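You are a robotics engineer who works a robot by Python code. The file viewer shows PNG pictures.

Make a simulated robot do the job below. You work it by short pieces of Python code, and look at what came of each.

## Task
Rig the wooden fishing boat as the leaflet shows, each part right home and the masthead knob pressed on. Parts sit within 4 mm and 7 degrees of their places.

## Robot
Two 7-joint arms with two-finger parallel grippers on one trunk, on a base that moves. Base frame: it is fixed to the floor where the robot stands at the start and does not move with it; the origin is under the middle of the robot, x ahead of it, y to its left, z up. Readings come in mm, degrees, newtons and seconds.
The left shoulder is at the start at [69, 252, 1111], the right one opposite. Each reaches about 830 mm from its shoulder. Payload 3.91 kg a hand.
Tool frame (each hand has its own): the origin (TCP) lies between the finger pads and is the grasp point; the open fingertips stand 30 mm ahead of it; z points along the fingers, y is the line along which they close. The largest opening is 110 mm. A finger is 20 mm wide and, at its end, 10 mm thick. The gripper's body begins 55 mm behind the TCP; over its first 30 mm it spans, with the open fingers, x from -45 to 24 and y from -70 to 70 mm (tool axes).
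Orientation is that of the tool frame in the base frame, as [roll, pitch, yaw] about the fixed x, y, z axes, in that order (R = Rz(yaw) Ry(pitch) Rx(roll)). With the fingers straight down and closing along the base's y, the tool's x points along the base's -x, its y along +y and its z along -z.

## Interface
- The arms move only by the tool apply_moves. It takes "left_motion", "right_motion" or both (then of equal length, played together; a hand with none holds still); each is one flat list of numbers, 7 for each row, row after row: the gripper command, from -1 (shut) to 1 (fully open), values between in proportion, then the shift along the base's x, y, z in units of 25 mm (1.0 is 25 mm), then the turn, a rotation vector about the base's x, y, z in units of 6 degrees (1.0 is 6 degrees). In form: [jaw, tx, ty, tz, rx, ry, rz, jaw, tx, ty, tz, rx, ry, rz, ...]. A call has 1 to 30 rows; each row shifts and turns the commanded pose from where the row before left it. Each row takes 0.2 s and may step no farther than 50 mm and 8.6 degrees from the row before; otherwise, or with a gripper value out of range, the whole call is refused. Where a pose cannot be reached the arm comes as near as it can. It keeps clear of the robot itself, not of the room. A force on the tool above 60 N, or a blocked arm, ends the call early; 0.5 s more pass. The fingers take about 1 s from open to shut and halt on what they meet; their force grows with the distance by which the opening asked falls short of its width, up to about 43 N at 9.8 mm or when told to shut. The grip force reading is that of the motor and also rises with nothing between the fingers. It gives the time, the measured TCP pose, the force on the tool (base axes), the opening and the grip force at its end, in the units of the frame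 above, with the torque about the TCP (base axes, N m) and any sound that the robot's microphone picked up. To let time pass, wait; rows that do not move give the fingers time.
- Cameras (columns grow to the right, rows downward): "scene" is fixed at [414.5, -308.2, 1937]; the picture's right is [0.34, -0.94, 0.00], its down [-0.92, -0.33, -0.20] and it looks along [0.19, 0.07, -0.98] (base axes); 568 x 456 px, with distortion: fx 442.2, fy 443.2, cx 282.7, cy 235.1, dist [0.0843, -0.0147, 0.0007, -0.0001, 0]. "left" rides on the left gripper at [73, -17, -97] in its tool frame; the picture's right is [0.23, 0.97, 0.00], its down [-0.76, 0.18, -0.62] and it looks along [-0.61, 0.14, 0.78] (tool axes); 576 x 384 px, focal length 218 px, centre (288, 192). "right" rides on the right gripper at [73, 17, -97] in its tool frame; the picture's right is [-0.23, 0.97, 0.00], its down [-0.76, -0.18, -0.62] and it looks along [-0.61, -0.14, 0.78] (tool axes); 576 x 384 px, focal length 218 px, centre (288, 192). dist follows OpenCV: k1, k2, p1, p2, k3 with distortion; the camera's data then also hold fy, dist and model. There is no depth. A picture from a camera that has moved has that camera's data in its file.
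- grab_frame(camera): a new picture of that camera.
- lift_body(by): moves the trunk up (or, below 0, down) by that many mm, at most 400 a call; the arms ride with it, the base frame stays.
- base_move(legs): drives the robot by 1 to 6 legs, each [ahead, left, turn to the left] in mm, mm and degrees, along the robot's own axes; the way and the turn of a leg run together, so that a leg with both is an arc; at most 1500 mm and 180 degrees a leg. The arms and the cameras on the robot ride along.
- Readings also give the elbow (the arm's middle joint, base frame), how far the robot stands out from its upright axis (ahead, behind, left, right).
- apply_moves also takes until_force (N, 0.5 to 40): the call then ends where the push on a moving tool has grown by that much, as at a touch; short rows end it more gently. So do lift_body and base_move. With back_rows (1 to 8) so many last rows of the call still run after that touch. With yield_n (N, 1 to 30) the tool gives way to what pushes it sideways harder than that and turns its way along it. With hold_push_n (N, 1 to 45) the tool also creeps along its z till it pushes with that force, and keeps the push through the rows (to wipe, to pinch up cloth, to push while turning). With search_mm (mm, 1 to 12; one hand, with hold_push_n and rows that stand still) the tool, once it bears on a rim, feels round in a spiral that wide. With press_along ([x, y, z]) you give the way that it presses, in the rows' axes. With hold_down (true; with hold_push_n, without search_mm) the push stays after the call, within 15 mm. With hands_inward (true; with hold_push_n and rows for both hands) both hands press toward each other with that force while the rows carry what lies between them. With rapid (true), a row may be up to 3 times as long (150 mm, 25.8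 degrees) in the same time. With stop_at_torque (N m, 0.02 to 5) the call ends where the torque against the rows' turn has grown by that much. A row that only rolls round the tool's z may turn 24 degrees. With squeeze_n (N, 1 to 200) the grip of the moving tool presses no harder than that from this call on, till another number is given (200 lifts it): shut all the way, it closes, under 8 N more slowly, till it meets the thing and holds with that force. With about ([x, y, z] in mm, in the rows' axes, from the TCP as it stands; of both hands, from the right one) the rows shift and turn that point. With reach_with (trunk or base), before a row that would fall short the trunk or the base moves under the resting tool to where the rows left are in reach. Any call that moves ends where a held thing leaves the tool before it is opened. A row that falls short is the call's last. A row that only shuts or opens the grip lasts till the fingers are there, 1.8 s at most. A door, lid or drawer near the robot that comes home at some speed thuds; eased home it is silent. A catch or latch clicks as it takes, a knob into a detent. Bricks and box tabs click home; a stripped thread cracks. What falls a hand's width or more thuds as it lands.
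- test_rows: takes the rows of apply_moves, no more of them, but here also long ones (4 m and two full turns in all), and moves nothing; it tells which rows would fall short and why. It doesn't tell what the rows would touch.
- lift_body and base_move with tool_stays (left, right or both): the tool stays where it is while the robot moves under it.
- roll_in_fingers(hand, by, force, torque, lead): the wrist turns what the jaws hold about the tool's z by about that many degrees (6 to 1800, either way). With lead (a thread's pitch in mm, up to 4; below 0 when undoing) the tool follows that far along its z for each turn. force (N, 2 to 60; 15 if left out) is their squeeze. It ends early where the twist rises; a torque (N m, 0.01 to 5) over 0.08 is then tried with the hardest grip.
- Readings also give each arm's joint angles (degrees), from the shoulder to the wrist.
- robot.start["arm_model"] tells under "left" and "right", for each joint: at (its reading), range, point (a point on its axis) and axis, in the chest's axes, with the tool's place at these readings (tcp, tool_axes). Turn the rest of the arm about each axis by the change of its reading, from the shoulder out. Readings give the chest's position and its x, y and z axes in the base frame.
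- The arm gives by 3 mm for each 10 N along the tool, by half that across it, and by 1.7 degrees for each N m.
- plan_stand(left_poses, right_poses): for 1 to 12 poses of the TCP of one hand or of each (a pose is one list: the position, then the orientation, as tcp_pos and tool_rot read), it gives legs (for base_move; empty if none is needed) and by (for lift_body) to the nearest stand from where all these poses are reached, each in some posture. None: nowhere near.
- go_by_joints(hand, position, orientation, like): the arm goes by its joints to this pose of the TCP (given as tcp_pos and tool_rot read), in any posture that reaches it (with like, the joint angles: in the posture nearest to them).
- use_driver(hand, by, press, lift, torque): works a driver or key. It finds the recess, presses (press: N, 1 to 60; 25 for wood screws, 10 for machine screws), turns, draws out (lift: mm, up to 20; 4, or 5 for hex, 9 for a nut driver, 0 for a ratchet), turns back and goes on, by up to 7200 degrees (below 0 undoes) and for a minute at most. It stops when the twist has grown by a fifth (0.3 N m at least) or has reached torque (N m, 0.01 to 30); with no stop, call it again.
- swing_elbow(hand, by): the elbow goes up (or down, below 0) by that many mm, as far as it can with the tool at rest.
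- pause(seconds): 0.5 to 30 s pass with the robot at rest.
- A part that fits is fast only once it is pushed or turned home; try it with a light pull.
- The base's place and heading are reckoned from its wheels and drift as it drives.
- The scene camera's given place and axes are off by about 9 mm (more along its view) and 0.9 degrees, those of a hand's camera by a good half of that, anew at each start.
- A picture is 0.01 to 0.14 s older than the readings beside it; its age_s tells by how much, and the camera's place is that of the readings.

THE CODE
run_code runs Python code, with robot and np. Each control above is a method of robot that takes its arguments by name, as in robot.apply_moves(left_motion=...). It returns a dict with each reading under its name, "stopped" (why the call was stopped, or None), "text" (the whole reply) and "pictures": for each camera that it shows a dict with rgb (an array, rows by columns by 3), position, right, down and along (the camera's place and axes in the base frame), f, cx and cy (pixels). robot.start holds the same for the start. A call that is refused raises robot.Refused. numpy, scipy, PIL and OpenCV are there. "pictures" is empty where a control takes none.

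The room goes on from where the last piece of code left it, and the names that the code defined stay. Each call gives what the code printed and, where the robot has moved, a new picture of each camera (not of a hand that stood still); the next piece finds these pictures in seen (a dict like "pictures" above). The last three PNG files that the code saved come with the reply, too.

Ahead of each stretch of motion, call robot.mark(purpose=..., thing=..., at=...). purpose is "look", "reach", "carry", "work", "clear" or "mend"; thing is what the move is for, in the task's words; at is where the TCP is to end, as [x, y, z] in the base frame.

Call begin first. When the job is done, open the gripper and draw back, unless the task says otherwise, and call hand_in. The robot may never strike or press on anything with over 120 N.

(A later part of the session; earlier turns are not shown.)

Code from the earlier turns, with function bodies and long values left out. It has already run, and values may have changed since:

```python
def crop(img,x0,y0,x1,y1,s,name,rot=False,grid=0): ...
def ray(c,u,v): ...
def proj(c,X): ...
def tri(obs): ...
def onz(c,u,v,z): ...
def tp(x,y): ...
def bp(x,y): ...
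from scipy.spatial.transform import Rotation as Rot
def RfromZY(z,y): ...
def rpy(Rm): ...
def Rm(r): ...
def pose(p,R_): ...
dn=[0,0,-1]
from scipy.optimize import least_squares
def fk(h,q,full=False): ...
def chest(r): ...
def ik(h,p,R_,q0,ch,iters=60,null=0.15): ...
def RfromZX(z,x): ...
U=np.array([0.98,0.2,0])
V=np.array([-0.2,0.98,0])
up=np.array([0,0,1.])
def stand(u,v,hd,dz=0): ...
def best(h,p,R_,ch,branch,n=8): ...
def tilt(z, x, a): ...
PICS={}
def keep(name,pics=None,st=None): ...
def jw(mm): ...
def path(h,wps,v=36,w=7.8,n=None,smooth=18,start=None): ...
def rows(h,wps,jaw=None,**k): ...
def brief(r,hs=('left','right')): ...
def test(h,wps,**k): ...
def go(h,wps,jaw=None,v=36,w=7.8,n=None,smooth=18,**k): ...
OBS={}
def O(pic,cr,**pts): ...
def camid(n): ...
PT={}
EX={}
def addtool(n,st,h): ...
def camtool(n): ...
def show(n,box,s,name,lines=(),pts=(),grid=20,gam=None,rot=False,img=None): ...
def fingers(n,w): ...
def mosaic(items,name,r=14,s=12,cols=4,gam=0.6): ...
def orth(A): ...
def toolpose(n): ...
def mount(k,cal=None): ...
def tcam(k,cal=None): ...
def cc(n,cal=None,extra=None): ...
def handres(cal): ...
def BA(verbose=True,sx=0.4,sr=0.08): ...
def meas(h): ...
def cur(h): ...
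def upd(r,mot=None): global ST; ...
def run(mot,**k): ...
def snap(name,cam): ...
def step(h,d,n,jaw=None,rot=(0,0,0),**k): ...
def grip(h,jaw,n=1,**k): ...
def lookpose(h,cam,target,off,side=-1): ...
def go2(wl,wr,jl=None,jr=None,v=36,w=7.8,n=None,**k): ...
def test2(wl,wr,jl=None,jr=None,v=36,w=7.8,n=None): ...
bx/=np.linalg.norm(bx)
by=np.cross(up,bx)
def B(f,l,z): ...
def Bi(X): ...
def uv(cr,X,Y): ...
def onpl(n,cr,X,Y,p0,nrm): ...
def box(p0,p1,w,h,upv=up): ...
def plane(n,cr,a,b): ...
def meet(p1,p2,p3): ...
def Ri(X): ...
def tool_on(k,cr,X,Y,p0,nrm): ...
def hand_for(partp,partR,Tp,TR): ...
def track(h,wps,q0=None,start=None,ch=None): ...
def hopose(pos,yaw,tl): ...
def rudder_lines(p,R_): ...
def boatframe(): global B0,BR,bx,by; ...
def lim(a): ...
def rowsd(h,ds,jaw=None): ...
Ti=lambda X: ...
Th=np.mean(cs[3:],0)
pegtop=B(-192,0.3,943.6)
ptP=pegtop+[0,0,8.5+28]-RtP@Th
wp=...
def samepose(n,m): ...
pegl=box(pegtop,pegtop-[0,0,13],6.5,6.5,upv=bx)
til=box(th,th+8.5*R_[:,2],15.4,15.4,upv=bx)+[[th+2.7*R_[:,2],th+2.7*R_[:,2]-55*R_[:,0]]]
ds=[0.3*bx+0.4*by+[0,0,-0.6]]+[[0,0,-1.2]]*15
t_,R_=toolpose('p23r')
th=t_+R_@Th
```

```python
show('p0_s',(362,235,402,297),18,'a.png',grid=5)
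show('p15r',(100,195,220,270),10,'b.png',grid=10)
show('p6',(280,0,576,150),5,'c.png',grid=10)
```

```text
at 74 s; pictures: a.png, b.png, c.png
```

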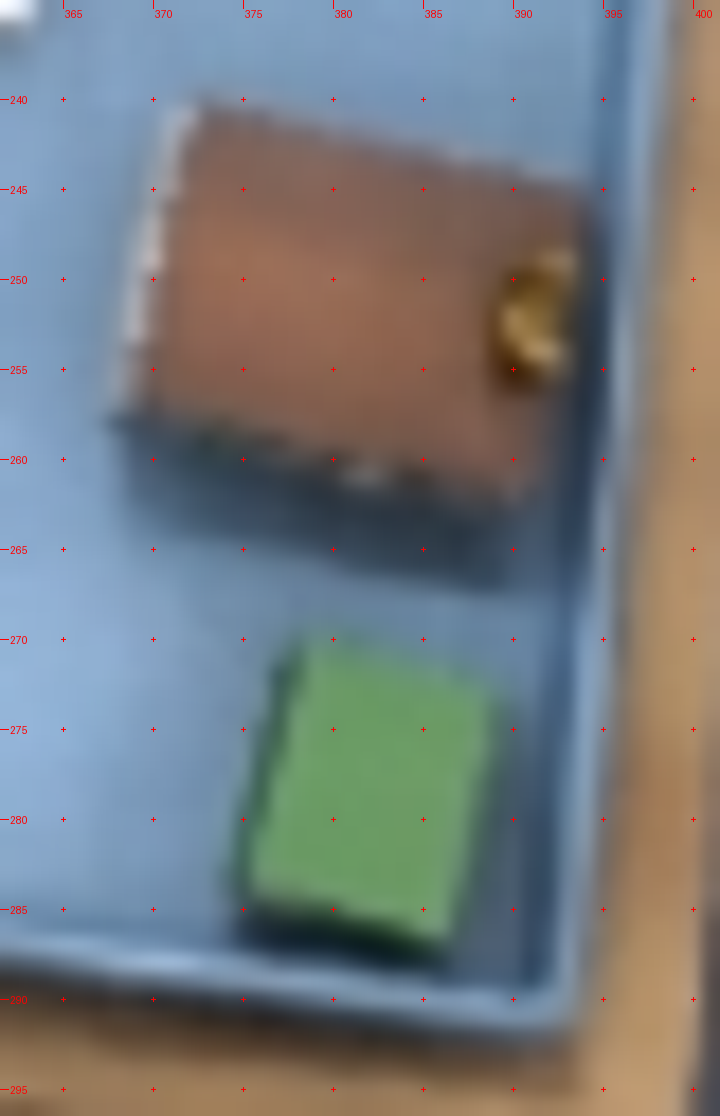

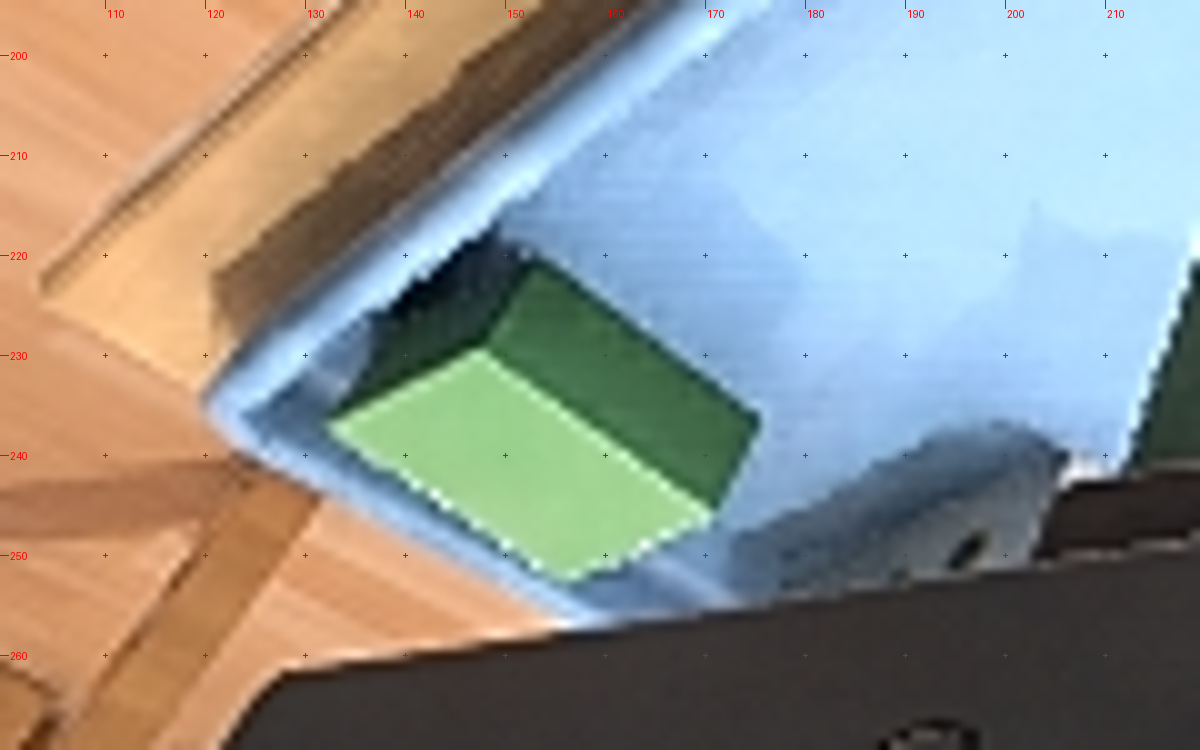

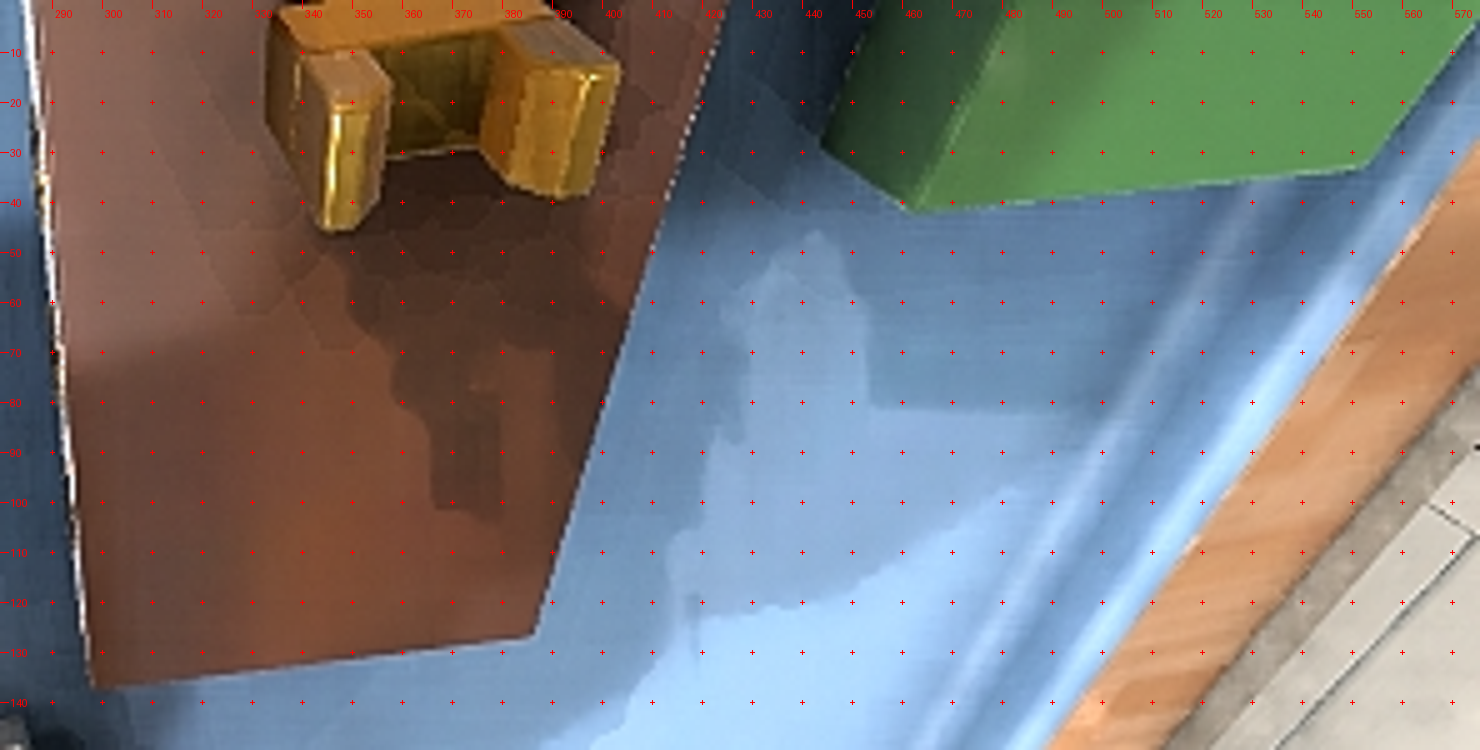

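```python
O('p15r',(100,195,10),hatN=(481,347),hatF=(716,514),hatN2=(326,426),hatF2=(562,585),hatFb=(762,420))
O('p6',(280,0,5),hatF=(912,213),hatN=(1366,167),hatFb=(821,148))
O('p4',(230,0,5),hatFb=(775,139))
O('p0_s',(362,235,18),hatF=(303,630),hatN=(245,898),hatF2=(502,684),hatN2=(450,945),cabF2=(598,186),cabN2=(527,508))
O('p1_r',(90,40,6),hatN2=(137,358),hatF2=(190,463),cabN2=(228,539),cabF2=(283,642))
OBS['hatN'].pop('p1_r');OBS['mfoot'].pop('p11r')
BA(['hatN','hatF','hatN2','hatF2','hatFb','cabF','cabN','cabF2','cabN2','cSA','cPA','cSF','cPF','sock']);boatframe()
hc=np.mean([PT[k] for k in('hatN','hatF','hatN2','hatF2')],0)
hl=PT['hatF']-PT['hatN']+PT['hatF2']-PT['hatN2'];hl[2]=0;print(np.linalg.norm(hl)/2);hl/=np.linalg.norm(hl);hs=np.cross(up,hl)
Hi=lambda X:np.round([(X-hc)@hl,(X-hc)@hs,X[2]],1)
print(hc,hl,[Hi(PT[k]) for k in('hatN','hatF','hatN2','hatF2','cabN','cabN2')])
a=plane('p15r',(100,195,10),(250,410),(770,5));b=plane('p6',(280,0,5),(1340,280),(995,750))
for s in(-20,0,20,60):print('rim',Hi(meet(a,b,(hc+s*hs,hs))))
print('corner',[Hi(onpl('p15r',(100,195,10),*q,[0,0,834],up)) for q in((243,416),(610,612))])
```

```text
r [ 0.85 -2.06 -8.94 -0.04  0.54 -0.57] +- [0.19 0.34 0.45 0.08 0.06 0.05]
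l [ 1.73  0.22 -6.5   0.09  0.42 -0.05] +- [0.17 0.33 0.45 0.08 0.06 0.06]
s [-11.24   1.33   6.98  -0.2    0.61  -0.47] +- [3.69 4.97 1.26 0.26 0.18 0.06]
d [0.57 2.09 0.14] +- [0.83 0.74 0.11]
g [  9.55  29.76   0.59  23.48 -63.67  45.75  25.13] +- [0.11 0.43 0.15 0.41 0.49 0.32 0.18]
hand res 1.2 cost 119 ex {'p11r': [0.8, 0.0, -0.1, -0.0, -0.0, -0.0]}
cabF [ 685.2 -448.3  847.2] [0.3 0.4 0.6] {}
cabN [ 642.  -453.8  847.8] [0.3 0.4 0.6] {'p1_r': 0.8, 'p0_l': 0.9}
hatF [ 620.8 -487.   839.6] [0.4 0.4 0.6] {}
hatN [ 585.4 -489.7  839.3] [0.5 0.4 0.6] {}
sock [650.9 113.6 953.8] [0.4 0.4 0.5] {}
cSF [617.6 174.9 924.9] [0.5 0.4 0.6] {'p1_r': 1.0}
cSA [609.4 234.9 923.7] [0.6 0.6 0.8] {}
cPA [656.3 241.  924.7] [0.6 0.6 0.8] {}
cPF [665.3 182.1 924.6] [0.5 0.5 0.6] {}
hatN2 [ 587.9 -517.   839.3] [0.7 1.2 1.2] {}
hatF2 [ 623.  -513.8  840.4] [0.8 1.1 1.2] {}
hatFb [ 620.8 -486.9  824.6] [0.4 0.4 0.7] {}
cabF2 [ 691.6 -503.9  848.5] [1.2 1.4 2.7] {}
cabN2 [ 648.4 -507.6  847.1] [1.1 1.5 2.8] {}
[-0.2  0.1  0.3 -0.3 -0.   0.5  0.1  0.3 -0.7]
[650.71151851 113.62008336   0.        ] [ 0.13997311 -0.99015531  0.        ]
35.40024273864807
[ 604.28544687 -501.8795389   839.65409463] [0.99653986 0.08311623 0.        ] [array([-17.8,  13.7, 839.3]), array([ 17.7,  13.4, 839.6]), array([-17.6, -13.7, 839.3]), array([ 17.7, -13.4, 840.4]), array([ 41.6,  44.8, 847.8]), array([ 43.5,  -9.3, 847.1])]
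rim [-22.9 -20.  836.8]
rim [-25.3  -0.  836. ]
rim [-27.7  20.  835.3]
rim [-32.5  60.  833.8]
corner [array([-20.9, -29.3, 834. ]), array([ 29. , -22.7, 834. ])]
at 74 s; pictures: none, as the robot has not moved
```

```python
Rh=RfromZX(dn,-hs);ph=hc.copy();ph[2]=836+30
p,R_=cur('right')
wp=[(p+[0,0,35],None),([605,80,1020],RfromZX(dn,-U+0.6*V)),([600,-250,990],RfromZX(dn,-U-0.7*V)),(ph+[0,25,50],Rh),(ph+[0,0,22],Rh)]
test('right',wp,v=44,w=8.2);print(track('right',wp))
robot.mark(purpose="clear",thing="tiller",at=(p+[0,0,35]).tolist())
grip('right',jw(30))
robot.mark(purpose="reach",thing="hatch",at=ph.tolist())
a=np.array(rows('right',wp,jw(30),v=44,w=8.2)).reshape(-1,7);a[4:,0]=jw(43)
run({'right':a.ravel().tolist()})
snap('p24r','right');snap('p24l','left');samepose('p24l','p19l')
show('p24r',(220,90,360,210),8,'a.png',fingers('p24r',43),[PT[k] for k in('hatN','hatF','hatN2','hatF2','cabN','cabN2','cabF','cabF2')],grid=10)
show('p24l',(220,90,305,150),12,'b.png',grid=5)
```

```text
25 rows: every row is in reach
(array([ 84.0015503 ,  96.87703941, -89.11276983,  90.11611139,
        93.20497012, -65.47065233, -89.02339743]), 10, np.float64(0.0), array([ 323., -500., 1204.]))
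t 74.9 stopped None
right [626.2, 296.0, 962.7] [-180.0, 0.0, 98.1] F [0.0, -0.2, -0.6] T [-0.02, -0.04, 0.02] w 30.3 0.0 q [102.5, -12.9, -87.2, 53.2, 81.8, -89.5, 161.2]
>> right joints allow a turn about the tool's z of: [10.0, -330.0]
t 80.3 stopped None
right [603.5, -501.9, 891.8] [-180.0, 0.0, -85.2] F [-0.2, 0.0, -0.1] T [0.01, -0.01, 0.02] w 42.9 0.1 q [88.7, 97.4, -92.4, 90.4, 92.8, -66.7, -89.2]
>> right joints allow a turn about the tool's z of: [260.0, -80.0]
at 80 s; pictures: scene, right, a.png, b.png
```

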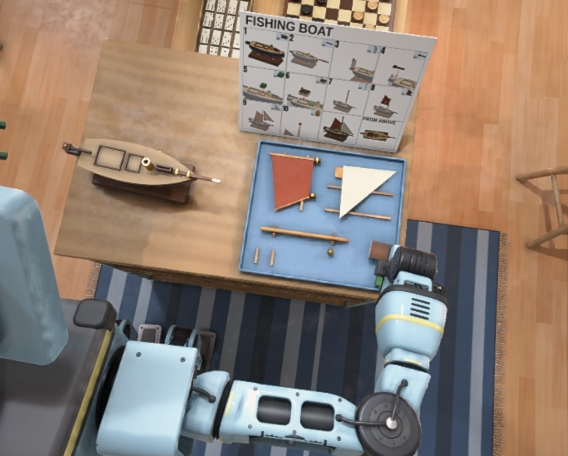

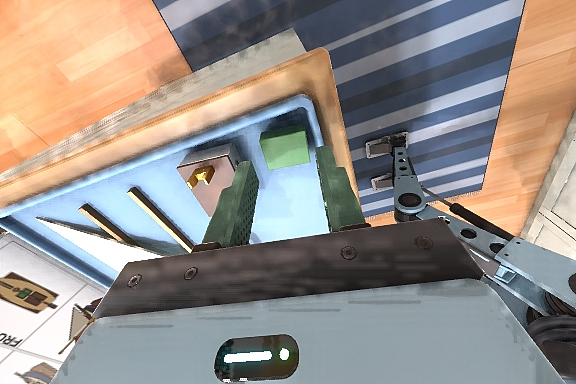

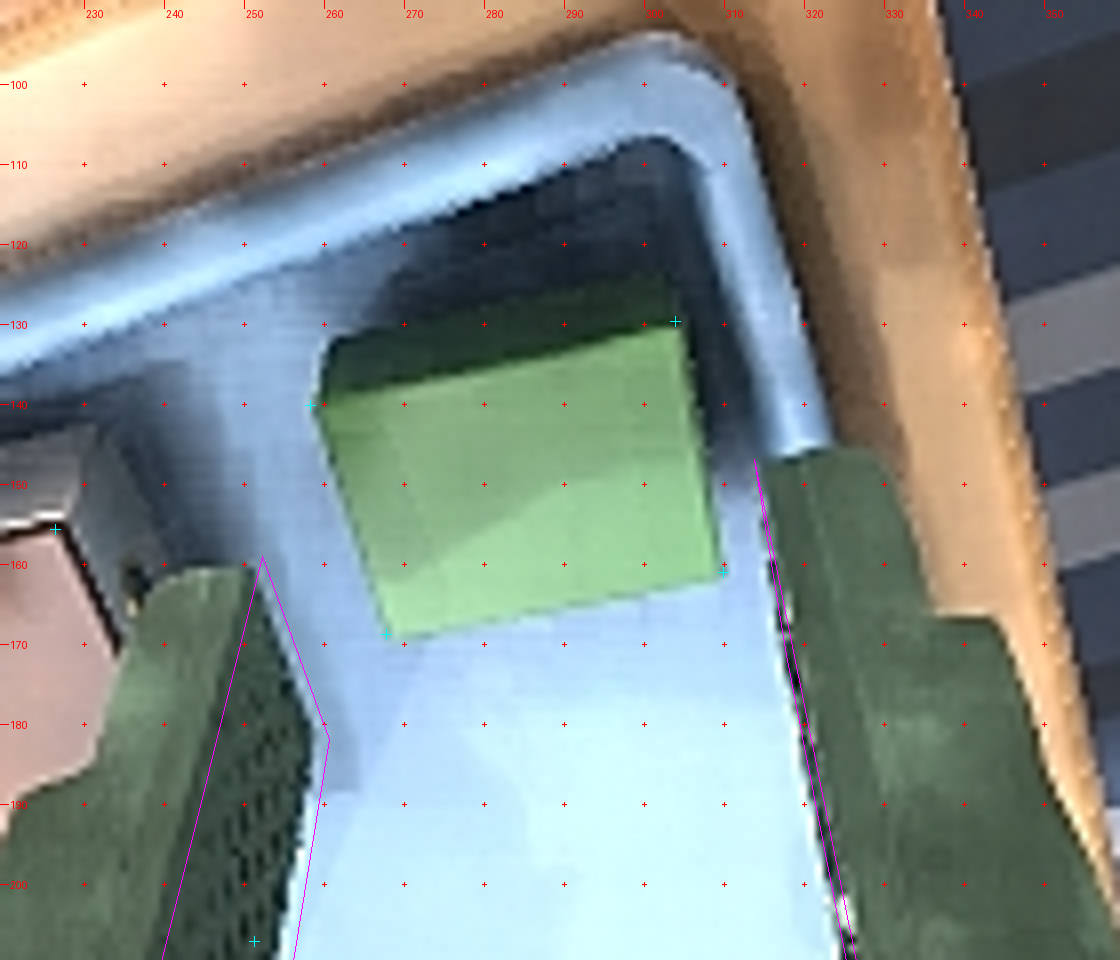

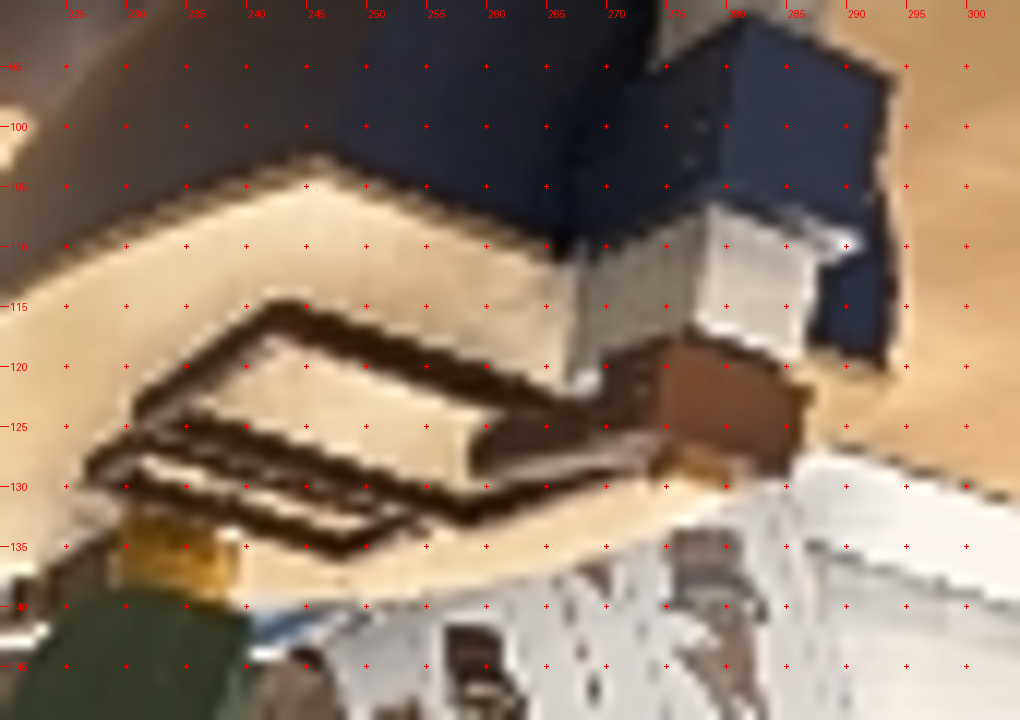

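```python
O('p24r',(220,90,8),hatF2=(314,404),hatN2=(679,324),hatN=(723,574),hatF=(390,639),cabN2=(56,530))
t_,R_=toolpose('p24r');print(t_,R_.T@(hc-t_))
d=hc-t_;ds=[[d[0]/2,d[1]/2,-4],[d[0]/2,d[1]/2,-5],[0,0,-5],[0,0,-4.5]]+[[0,0,-1.4]]*6
r=run({'right':rowsd('right',ds)},until_force=2.5)
if r['stopped']: pass
grip('right',-1,squeeze_n=18)
snap('p25r','right');show('p25r',(230,120,340,210),10,'a.png',grid=10)
```

```text
[ 603.94032738 -502.11051591  892.10823589] [-0.18378697 -0.38853509 52.45402421]
t 82.9 stopped stopped in row 10 (right hand): the force on the tool changed by as much as was asked; the commanded pose now lies on the row's line, as far along as the tool got
right [604.9, -501.8, 865.7] [-180.0, -0.1, -85.2] F [-0.1, -0.2, -0.2] T [0.03, -0.01, 0.01] w 42.9 0.0 q [86.3, 95.3, -94.4, 88.5, 93.1, -62.4, -89.1]
>> right joints allow a turn about the tool's z of: [260.0, -80.0]
>> stopped in row 10 (right hand): the force on the tool changed by as much as was asked; the commanded pose now lies on the row's line, as far along as the tool got
t 83.6 stopped None
right [604.7, -501.8, 865.7] [180.0, -0.1, -85.4] F [0.3, 0.5, 0.3] T [0.03, 0.03, 0.0] w 35.1 15.9 q [86.3, 95.4, -94.4, 88.6, 93.1, -62.4, -89.1]
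>> right joints allow a turn about the tool's z of: [260.0, -80.0]
at 84 s; pictures: scene, right, a.png
```

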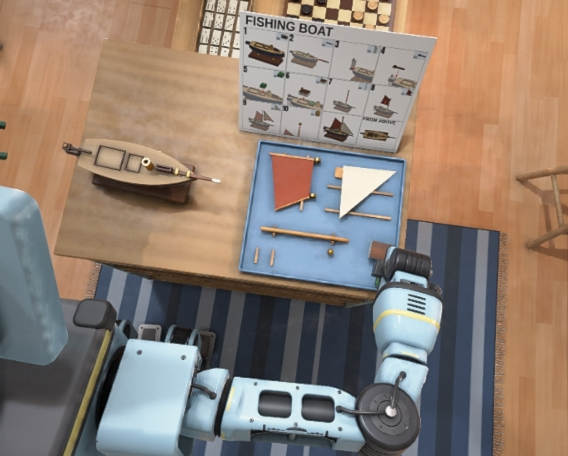

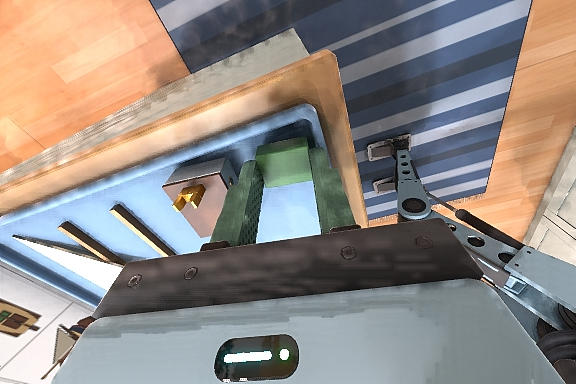

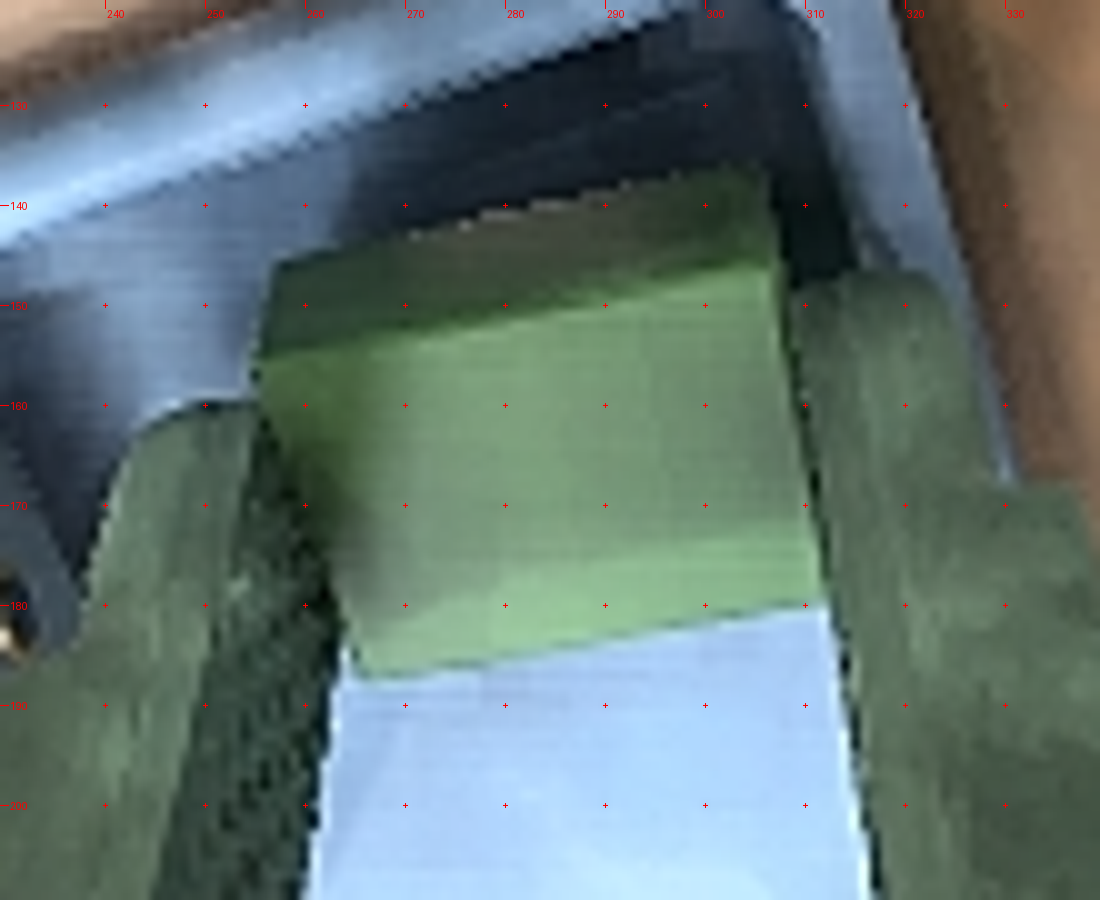

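```python
t_,R_=toolpose('p25r');zt=(R_.T@(hc-t_))[2]
cs=[tool_on('r',(230,120,10),*q,[0,0,zt],[0,0,1]) for q in((252,364),(778,260),(357,683),(829,600))];print(np.round(cs,1));Thh=np.mean(cs,0)
hcm=[Bi(onpl('p13r',(340,0,6),*q,[0,0,924.8],up)) for q in((345,254),(621,310),(277,449),(553,506))];print(hcm,np.mean(hcm,0))
hcm2=[Bi(onpl('p7l',(380,70,7.5),*q,[0,0,924.8],up)) for q in((70,267),(518,210),(110,450),(475,427))];print(hcm2,np.mean(hcm2,0))
print({k:Bi(PT[k]).tolist() for k in('cSF','cPF','cSA','cPA')})
fH=np.mean(hcm,0)[0];RhP=RfromZX(dn,bx);phP=B(fH,0,919.5+15.2+5+14)-RhP@Thh
p,R_=cur('right')
wp=[(p+[0,0,50],None),([620,-330,985],None),([635,40,1035],RhP),(phP+[0,-12,20],RhP),(phP,RhP)]
test('right',wp,v=42)
robot.mark(purpose="carry",thing="hatch",at=(phP-[0,0,19]).tolist())
go('right',wp,v=42)
snap('p26r','right');snap('p26l','left');samepose('p26l','p19l')
def rect(f0,f1,l0,l1,z): return [B(f0,l0,z),B(f1,l0,z),B(f1,l1,z),B(f0,l1,z),B(f0,l0,z)]
t_,R_=toolpose('p26r');print(Bi(t_+R_@Thh))
show('p26r',(220,90,360,220),8,'a.png',[rect(fH-17.3,fH+17.3,-22,22,924.8)],[PT['sock']],grid=10)
show('p26l',(205,100,305,180),11,'b.png',[rect(fH-17.3,fH+17.3,-22,22,924.8)]+box(t_+R_@Thh,t_+R_@Thh+15.2*R_[:,2],35.4,27,upv=bx),grid=5)
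```

```text
[[ 13.6 -17.7  26.8]
 [ 13.5  17.9  26.8]
 [-13.8 -18.3  26.8]
 [-13.9  17.1  26.8]]
[array([-54.6, -21.2, 924.8]), array([-54.3,  21.4, 924.8]), array([-20.1, -21.5, 924.8]), array([-20.8,  21. , 924.8])] [-3.745e+01 -7.500e-02  9.248e+02]
[array([-20.7, -20.7, 924.8]), array([-55.1, -21. , 924.8]), array([-20.2,  21. , 924.8]), array([-55.1,  21.5, 924.8])] [-3.7775e+01  2.0000e-01  9.2480e+02]
{'cSF': [-65.3, -24.2, 924.9], 'cPF': [-65.7, 24.1, 924.6], 'cSA': [-125.9, -23.9, 923.7], 'cPA': [-125.3, 23.3, 924.7]}
20 rows: every row is in reach
t 88.0 stopped None
right [643.3, 150.9, 978.0] [-179.9, -0.2, -82.2] F [-0.7, 0.1, -0.5] T [-0.01, 0.03, -0.01] w 35.1 16.0 q [101.4, 14.6, -83.7, 87.1, 81.5, -93.8, -12.9]
>> right joints allow a turn about the tool's z of: [190.0, -160.0]
[-3.750e+01 -7.000e-01  9.524e+02]
at 88 s; pictures: scene, right, a.png, b.png
```

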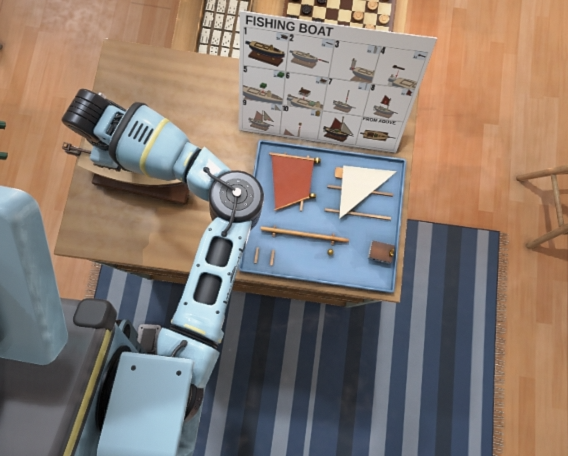

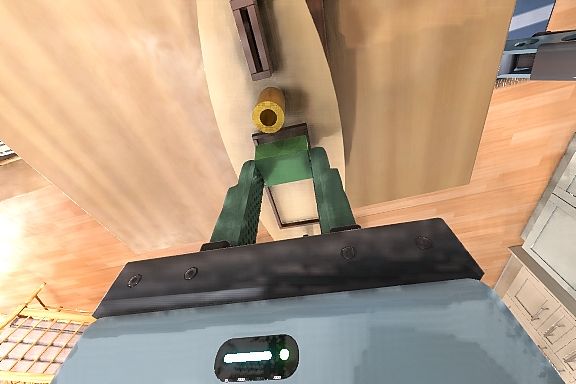

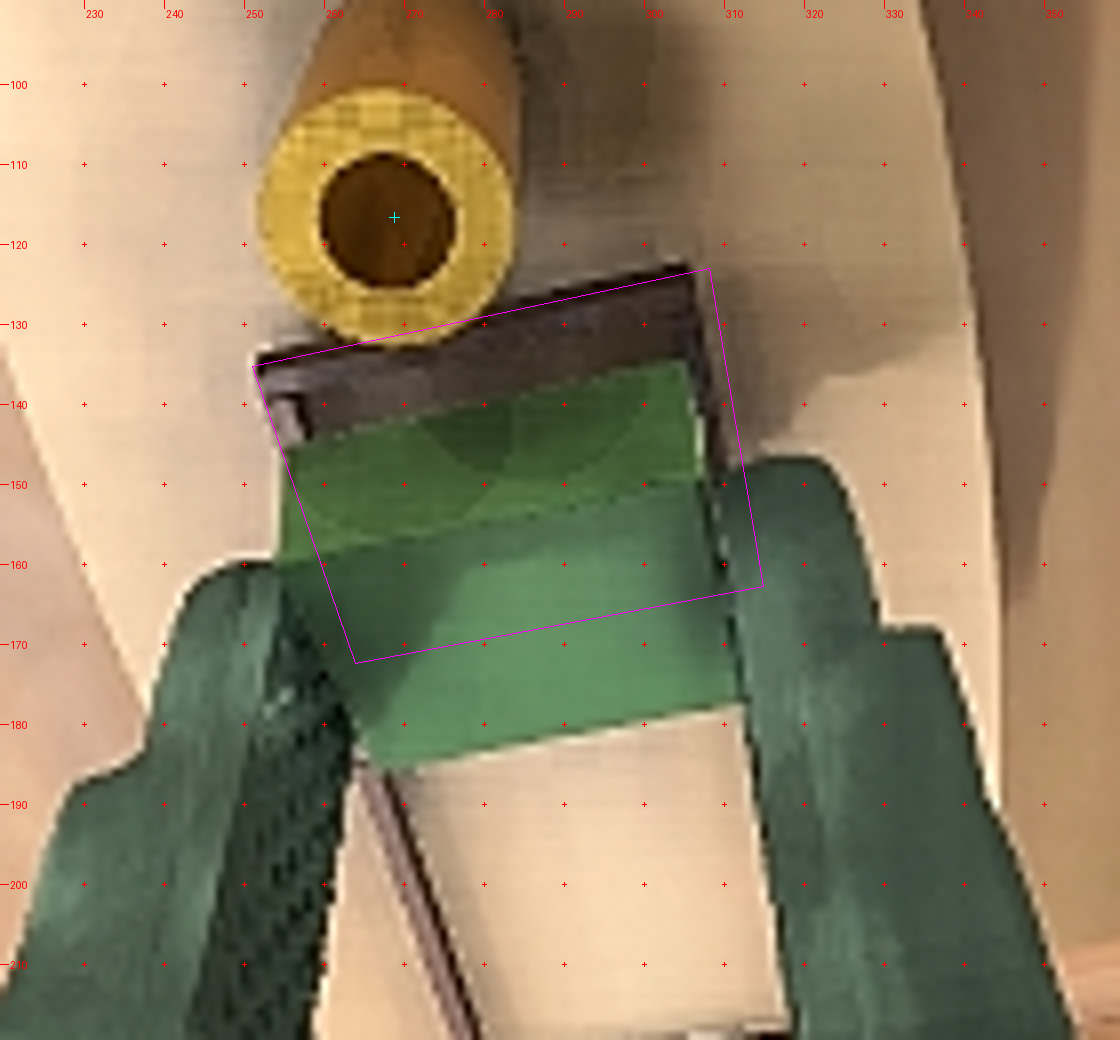

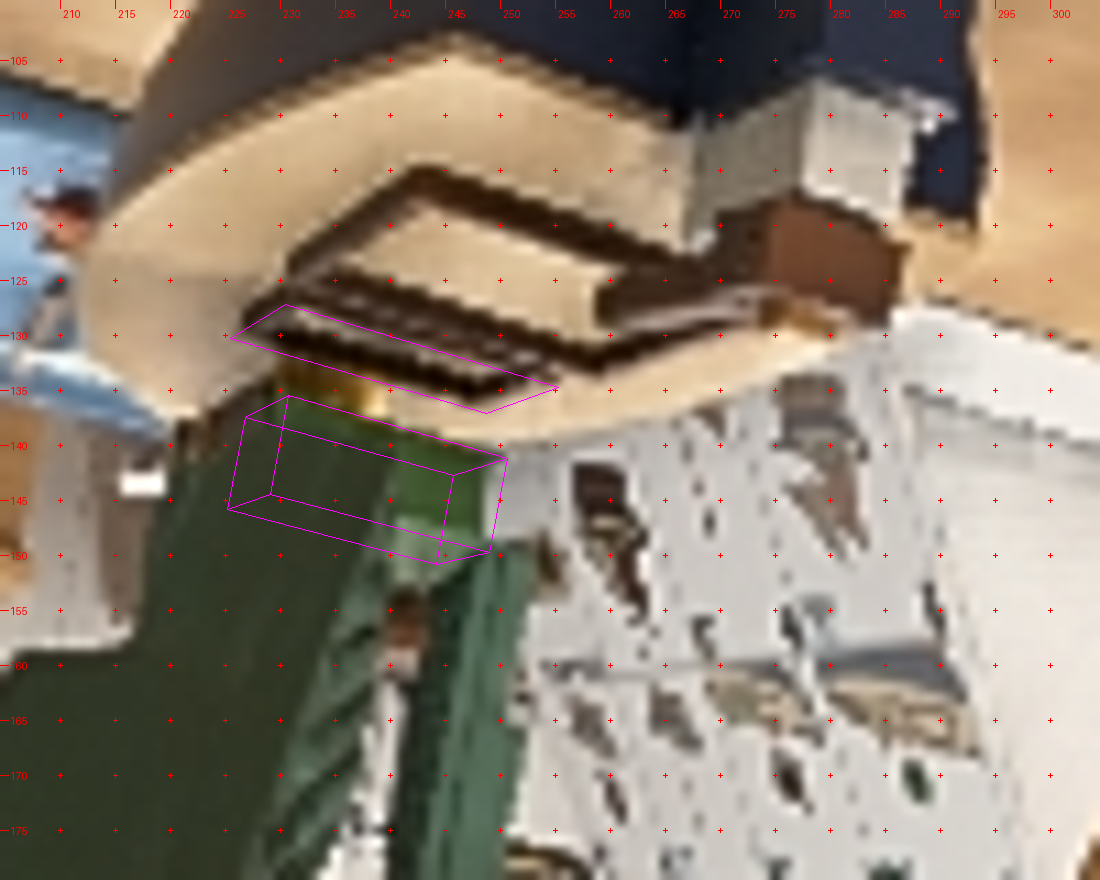

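```python
def fitpose(model,obs,cam,p0,R0,prior=None):
    def res(x):
        R_=Rot.from_rotvec(np.radians(x[3:])).as_matrix()@R0
        r=((np.atleast_2d(proj(cam,np.array(model)@R_.T+p0+x[:3]))-np.array(obs))/0.4).ravel()
        return np.r_[r,x/np.array(prior if prior is not None else [50]*6)]
    s=least_squares(res,np.zeros(6));x=s.x
    print('fit',x.round(1),'+-',np.sqrt(np.diag(np.linalg.inv(s.jac.T@s.jac))).round(1),'res',(np.abs(s.fun[:-6]).max()*0.4).round(1))
    return p0+x[:3],Rot.from_rotvec(np.radians(x[3:])).as_matrix()@R0
mod=[[13.7,-17.7,15.2],[13.7,17.7,15.2],[13.7,-17.7,0],[13.7,17.7,0],[-13.7,-17.7,0],[-13.7,17.7,0]]
fitpose(mod,[uv((230,120,10),*q) for q in((275,262),(768,160),(252,364),(778,260),(357,683),(829,600))],tcam('r'),Thh,np.eye(3),[3,.5,2,1,30,1])
hp_,hR=fitpose(mod,[uv((220,90,8),*q) for q in((283,452),(686,359),(277,575),(703,470),(378,772),(745,700))],tcam('r'),Thh,np.eye(3),[3,.5,2,1,30,1])
print(hp_,[Bi(t_+R_@(hp_+hR@np.array(m))).tolist() for m in([13.7,0,15.2],[-13.7,0,15.2])])
print(Bi(onpl('p26r',(220,90,8),387,219,[0,0,953.8],up)),[Bi(onpl('p26r',(220,90,8),*q,[0,0,924.8],up)).tolist() for q in((256,375),(694,278),(280,395))])
snap('p26s','scene');print(np.abs(PICS['p26l']['rgb'][60:125,240:300].astype(float)-PICS['p24l']['rgb'][60:125,240:300]).mean())
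```

```text
fit [ 0.3  0.2 -0.5  0.2 -0.1  0.6] +- [0.4 0.1 0.7 0.6 0.9 0.4] res 0.7
fit [-0.5  0.3 -0.7  1.  13.6 -0.9] +- [0.4 0.1 0.7 0.6 0.8 0.4] res 0.8
[-0.68036978  0.02725475 26.0897978 ] [[-21.1, -0.6, 941.6], [-47.7, -0.8, 935.1]]
[1.000e-01 7.000e-01 9.538e+02] [[-21.1, 21.9, 924.8], [-20.8, -20.5, 924.8], [-23.5, 20.3, 924.8]]
5.754615384615384
at 88 s; pictures: none, as the robot has not moved
```

```python
hRy=Rot.from_rotvec([0,np.radians(13.6),0]).as_matrix()
Rn=RhP@hRy.T;pn=B(-37.8,0.7,927.5+15.2)-Rn@hp_
pc,Rc=cur('right');pn=pn+(pc-t_);print(pc-t_,pn)
go('right',[(pn,Rn)],v=8,w=5,until_force=3)
snap('p27r','right');t_,R_=toolpose('p27r')
print([Bi(t_+R_@(hp_+hRy@np.array(m))).tolist() for m in([13.7,0,15.2],[-13.7,0,15.2])])
show('p27r',(230,110,340,210),10,'a.png',[rect(fH-17.3,fH+17.3,-21.3,21.3,924.8),rect(fH-14.7,fH+14.7,-18.7,18.7,924.8)],[PT['sock']],grid=10,gam=0.7)
```

```text
[0.32506819 0.12852453 0.65223374] [647.41697    144.54907703 968.55051612]
t 89.3 stopped None
right [646.9, 144.1, 968.7] [-180.0, 13.5, -81.8] F [-0.1, 0.4, 0.0] T [0.01, -0.04, 0.01] w 35.1 15.8 q [95.8, 22.3, -78.9, 93.0, 81.0, -83.2, -16.2]
>> right joints allow a turn about the tool's z of: [190.0, -150.0]
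[[-24.1, 1.2, 928.1], [-51.5, 1.1, 928.1]]
at 89 s; pictures: scene, right, a.png
```

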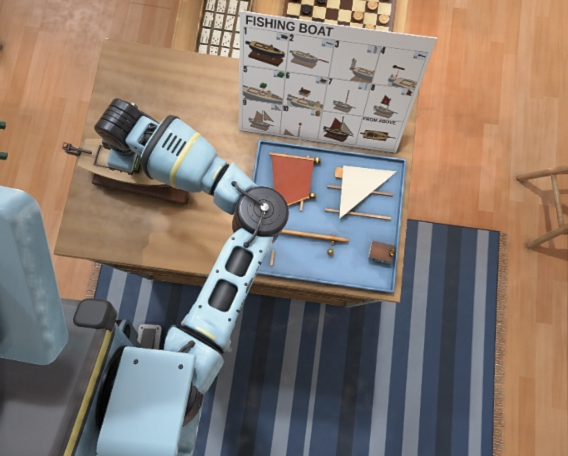

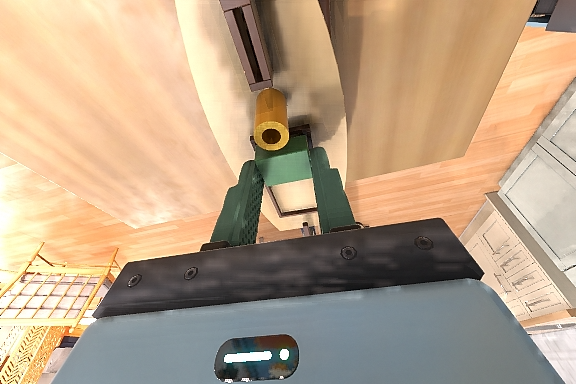

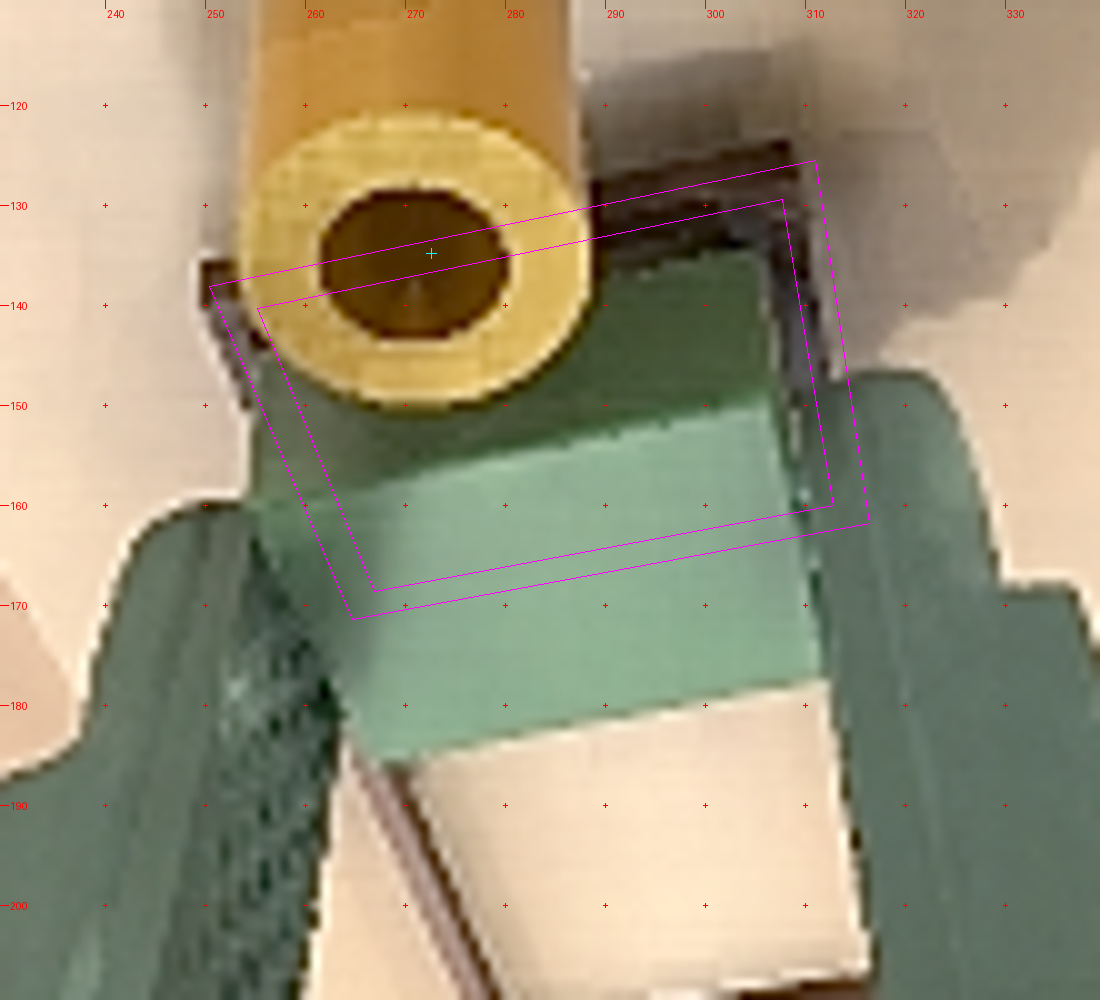

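```python
r=step('right',[0,0,-12],9,until_force=4)
snap('p28r','right');t_,R_=toolpose('p28r')
print([Bi(t_+R_@(hp_+hRy@np.array(m))).tolist() for m in([13.7,0,15.2],[-13.7,0,15.2])])
show('p28r',(230,110,340,210),8,'a.png',grid=10,gam=0.7)
show('p25r',(150,145,250,245),10,'b.png',pts=[PT[k] for k in('cabN','cabN2','cabF','cabF2')],grid=10)
```

```text
t 91.0 stopped stopped in row 6 (right hand): the force on the tool changed by as much as was asked; the commanded pose now lies on the row's line, as far along as the tool got
right [646.9, 143.3, 964.1] [-179.9, 13.4, -82.0] F [0.1, -0.6, 0.1] T [-0.04, -0.01, -0.03] w 35.1 15.9 q [95.4, 22.3, -79.1, 93.0, 80.7, -83.0, -16.3]
>> right joints allow a turn about the tool's z of: [190.0, -150.0]
>> stopped in row 6 (right hand): the force on the tool changed by as much as was asked; the commanded pose now lies on the row's line, as far along as the tool got
[[-23.9, 0.8, 924.1], [-51.3, 0.7, 924.0]]
at 91 s; pictures: scene, right, a.png, b.png
```

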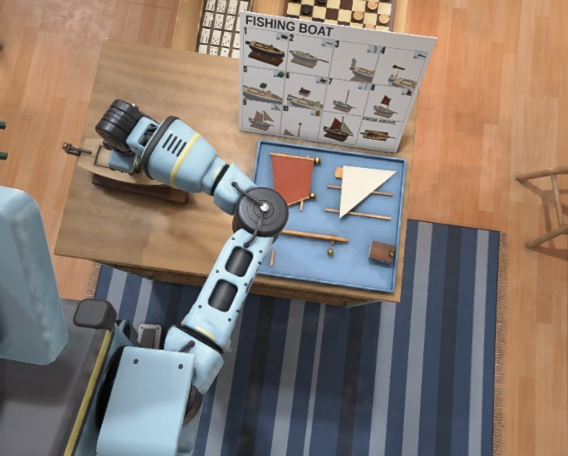

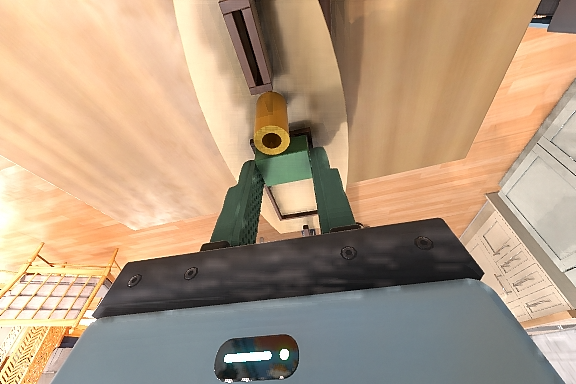

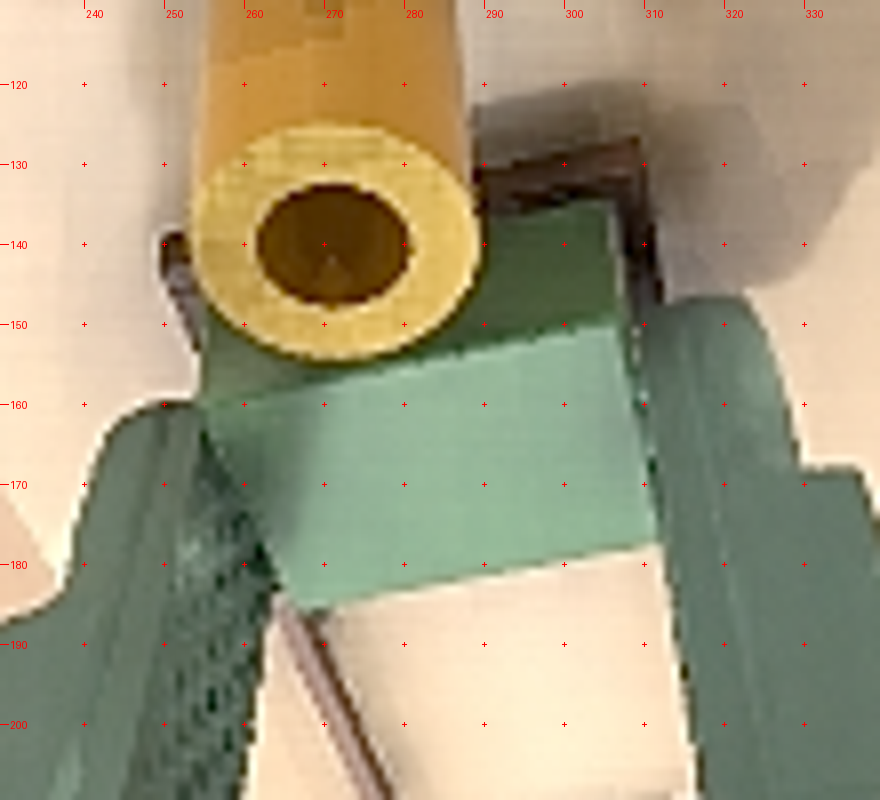

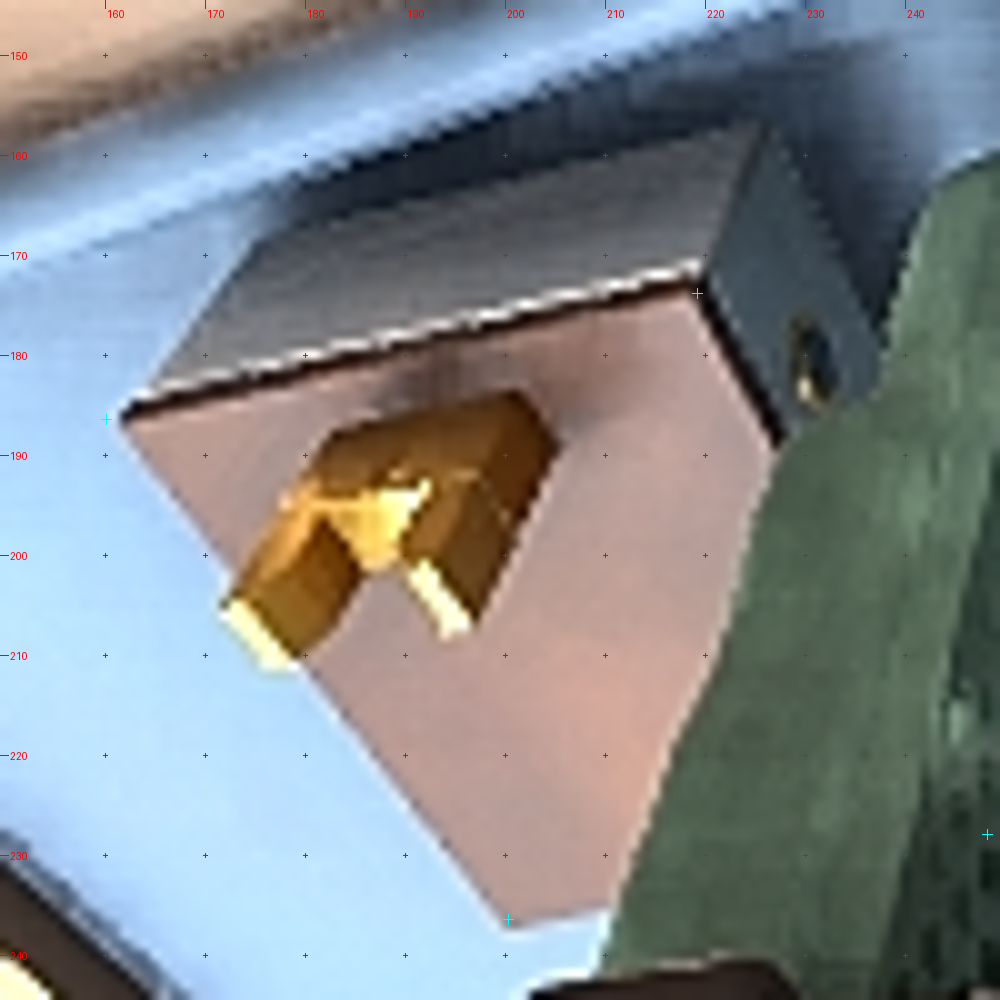

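```python
show('p28r',(245,122,320,162),18,'a.png',grid=5,gam=0.5)
cr=(230,110,8)
print([Bi(onpl('p28r',cr,*q,[0,0,924.5],up)).tolist() for q in((160,262),(645,152),(610,201),(590,183),(500,222),(500,202))])
```

```text
[[-20.3, 21.5, 924.5], [-19.4, -20.7, 924.5], [-23.5, -17.2, 924.5], [-21.3, -15.8, 924.5], [-23.4, -7.7, 924.5], [-21.4, -8.1, 924.5]]
at 91 s; pictures: a.png
```

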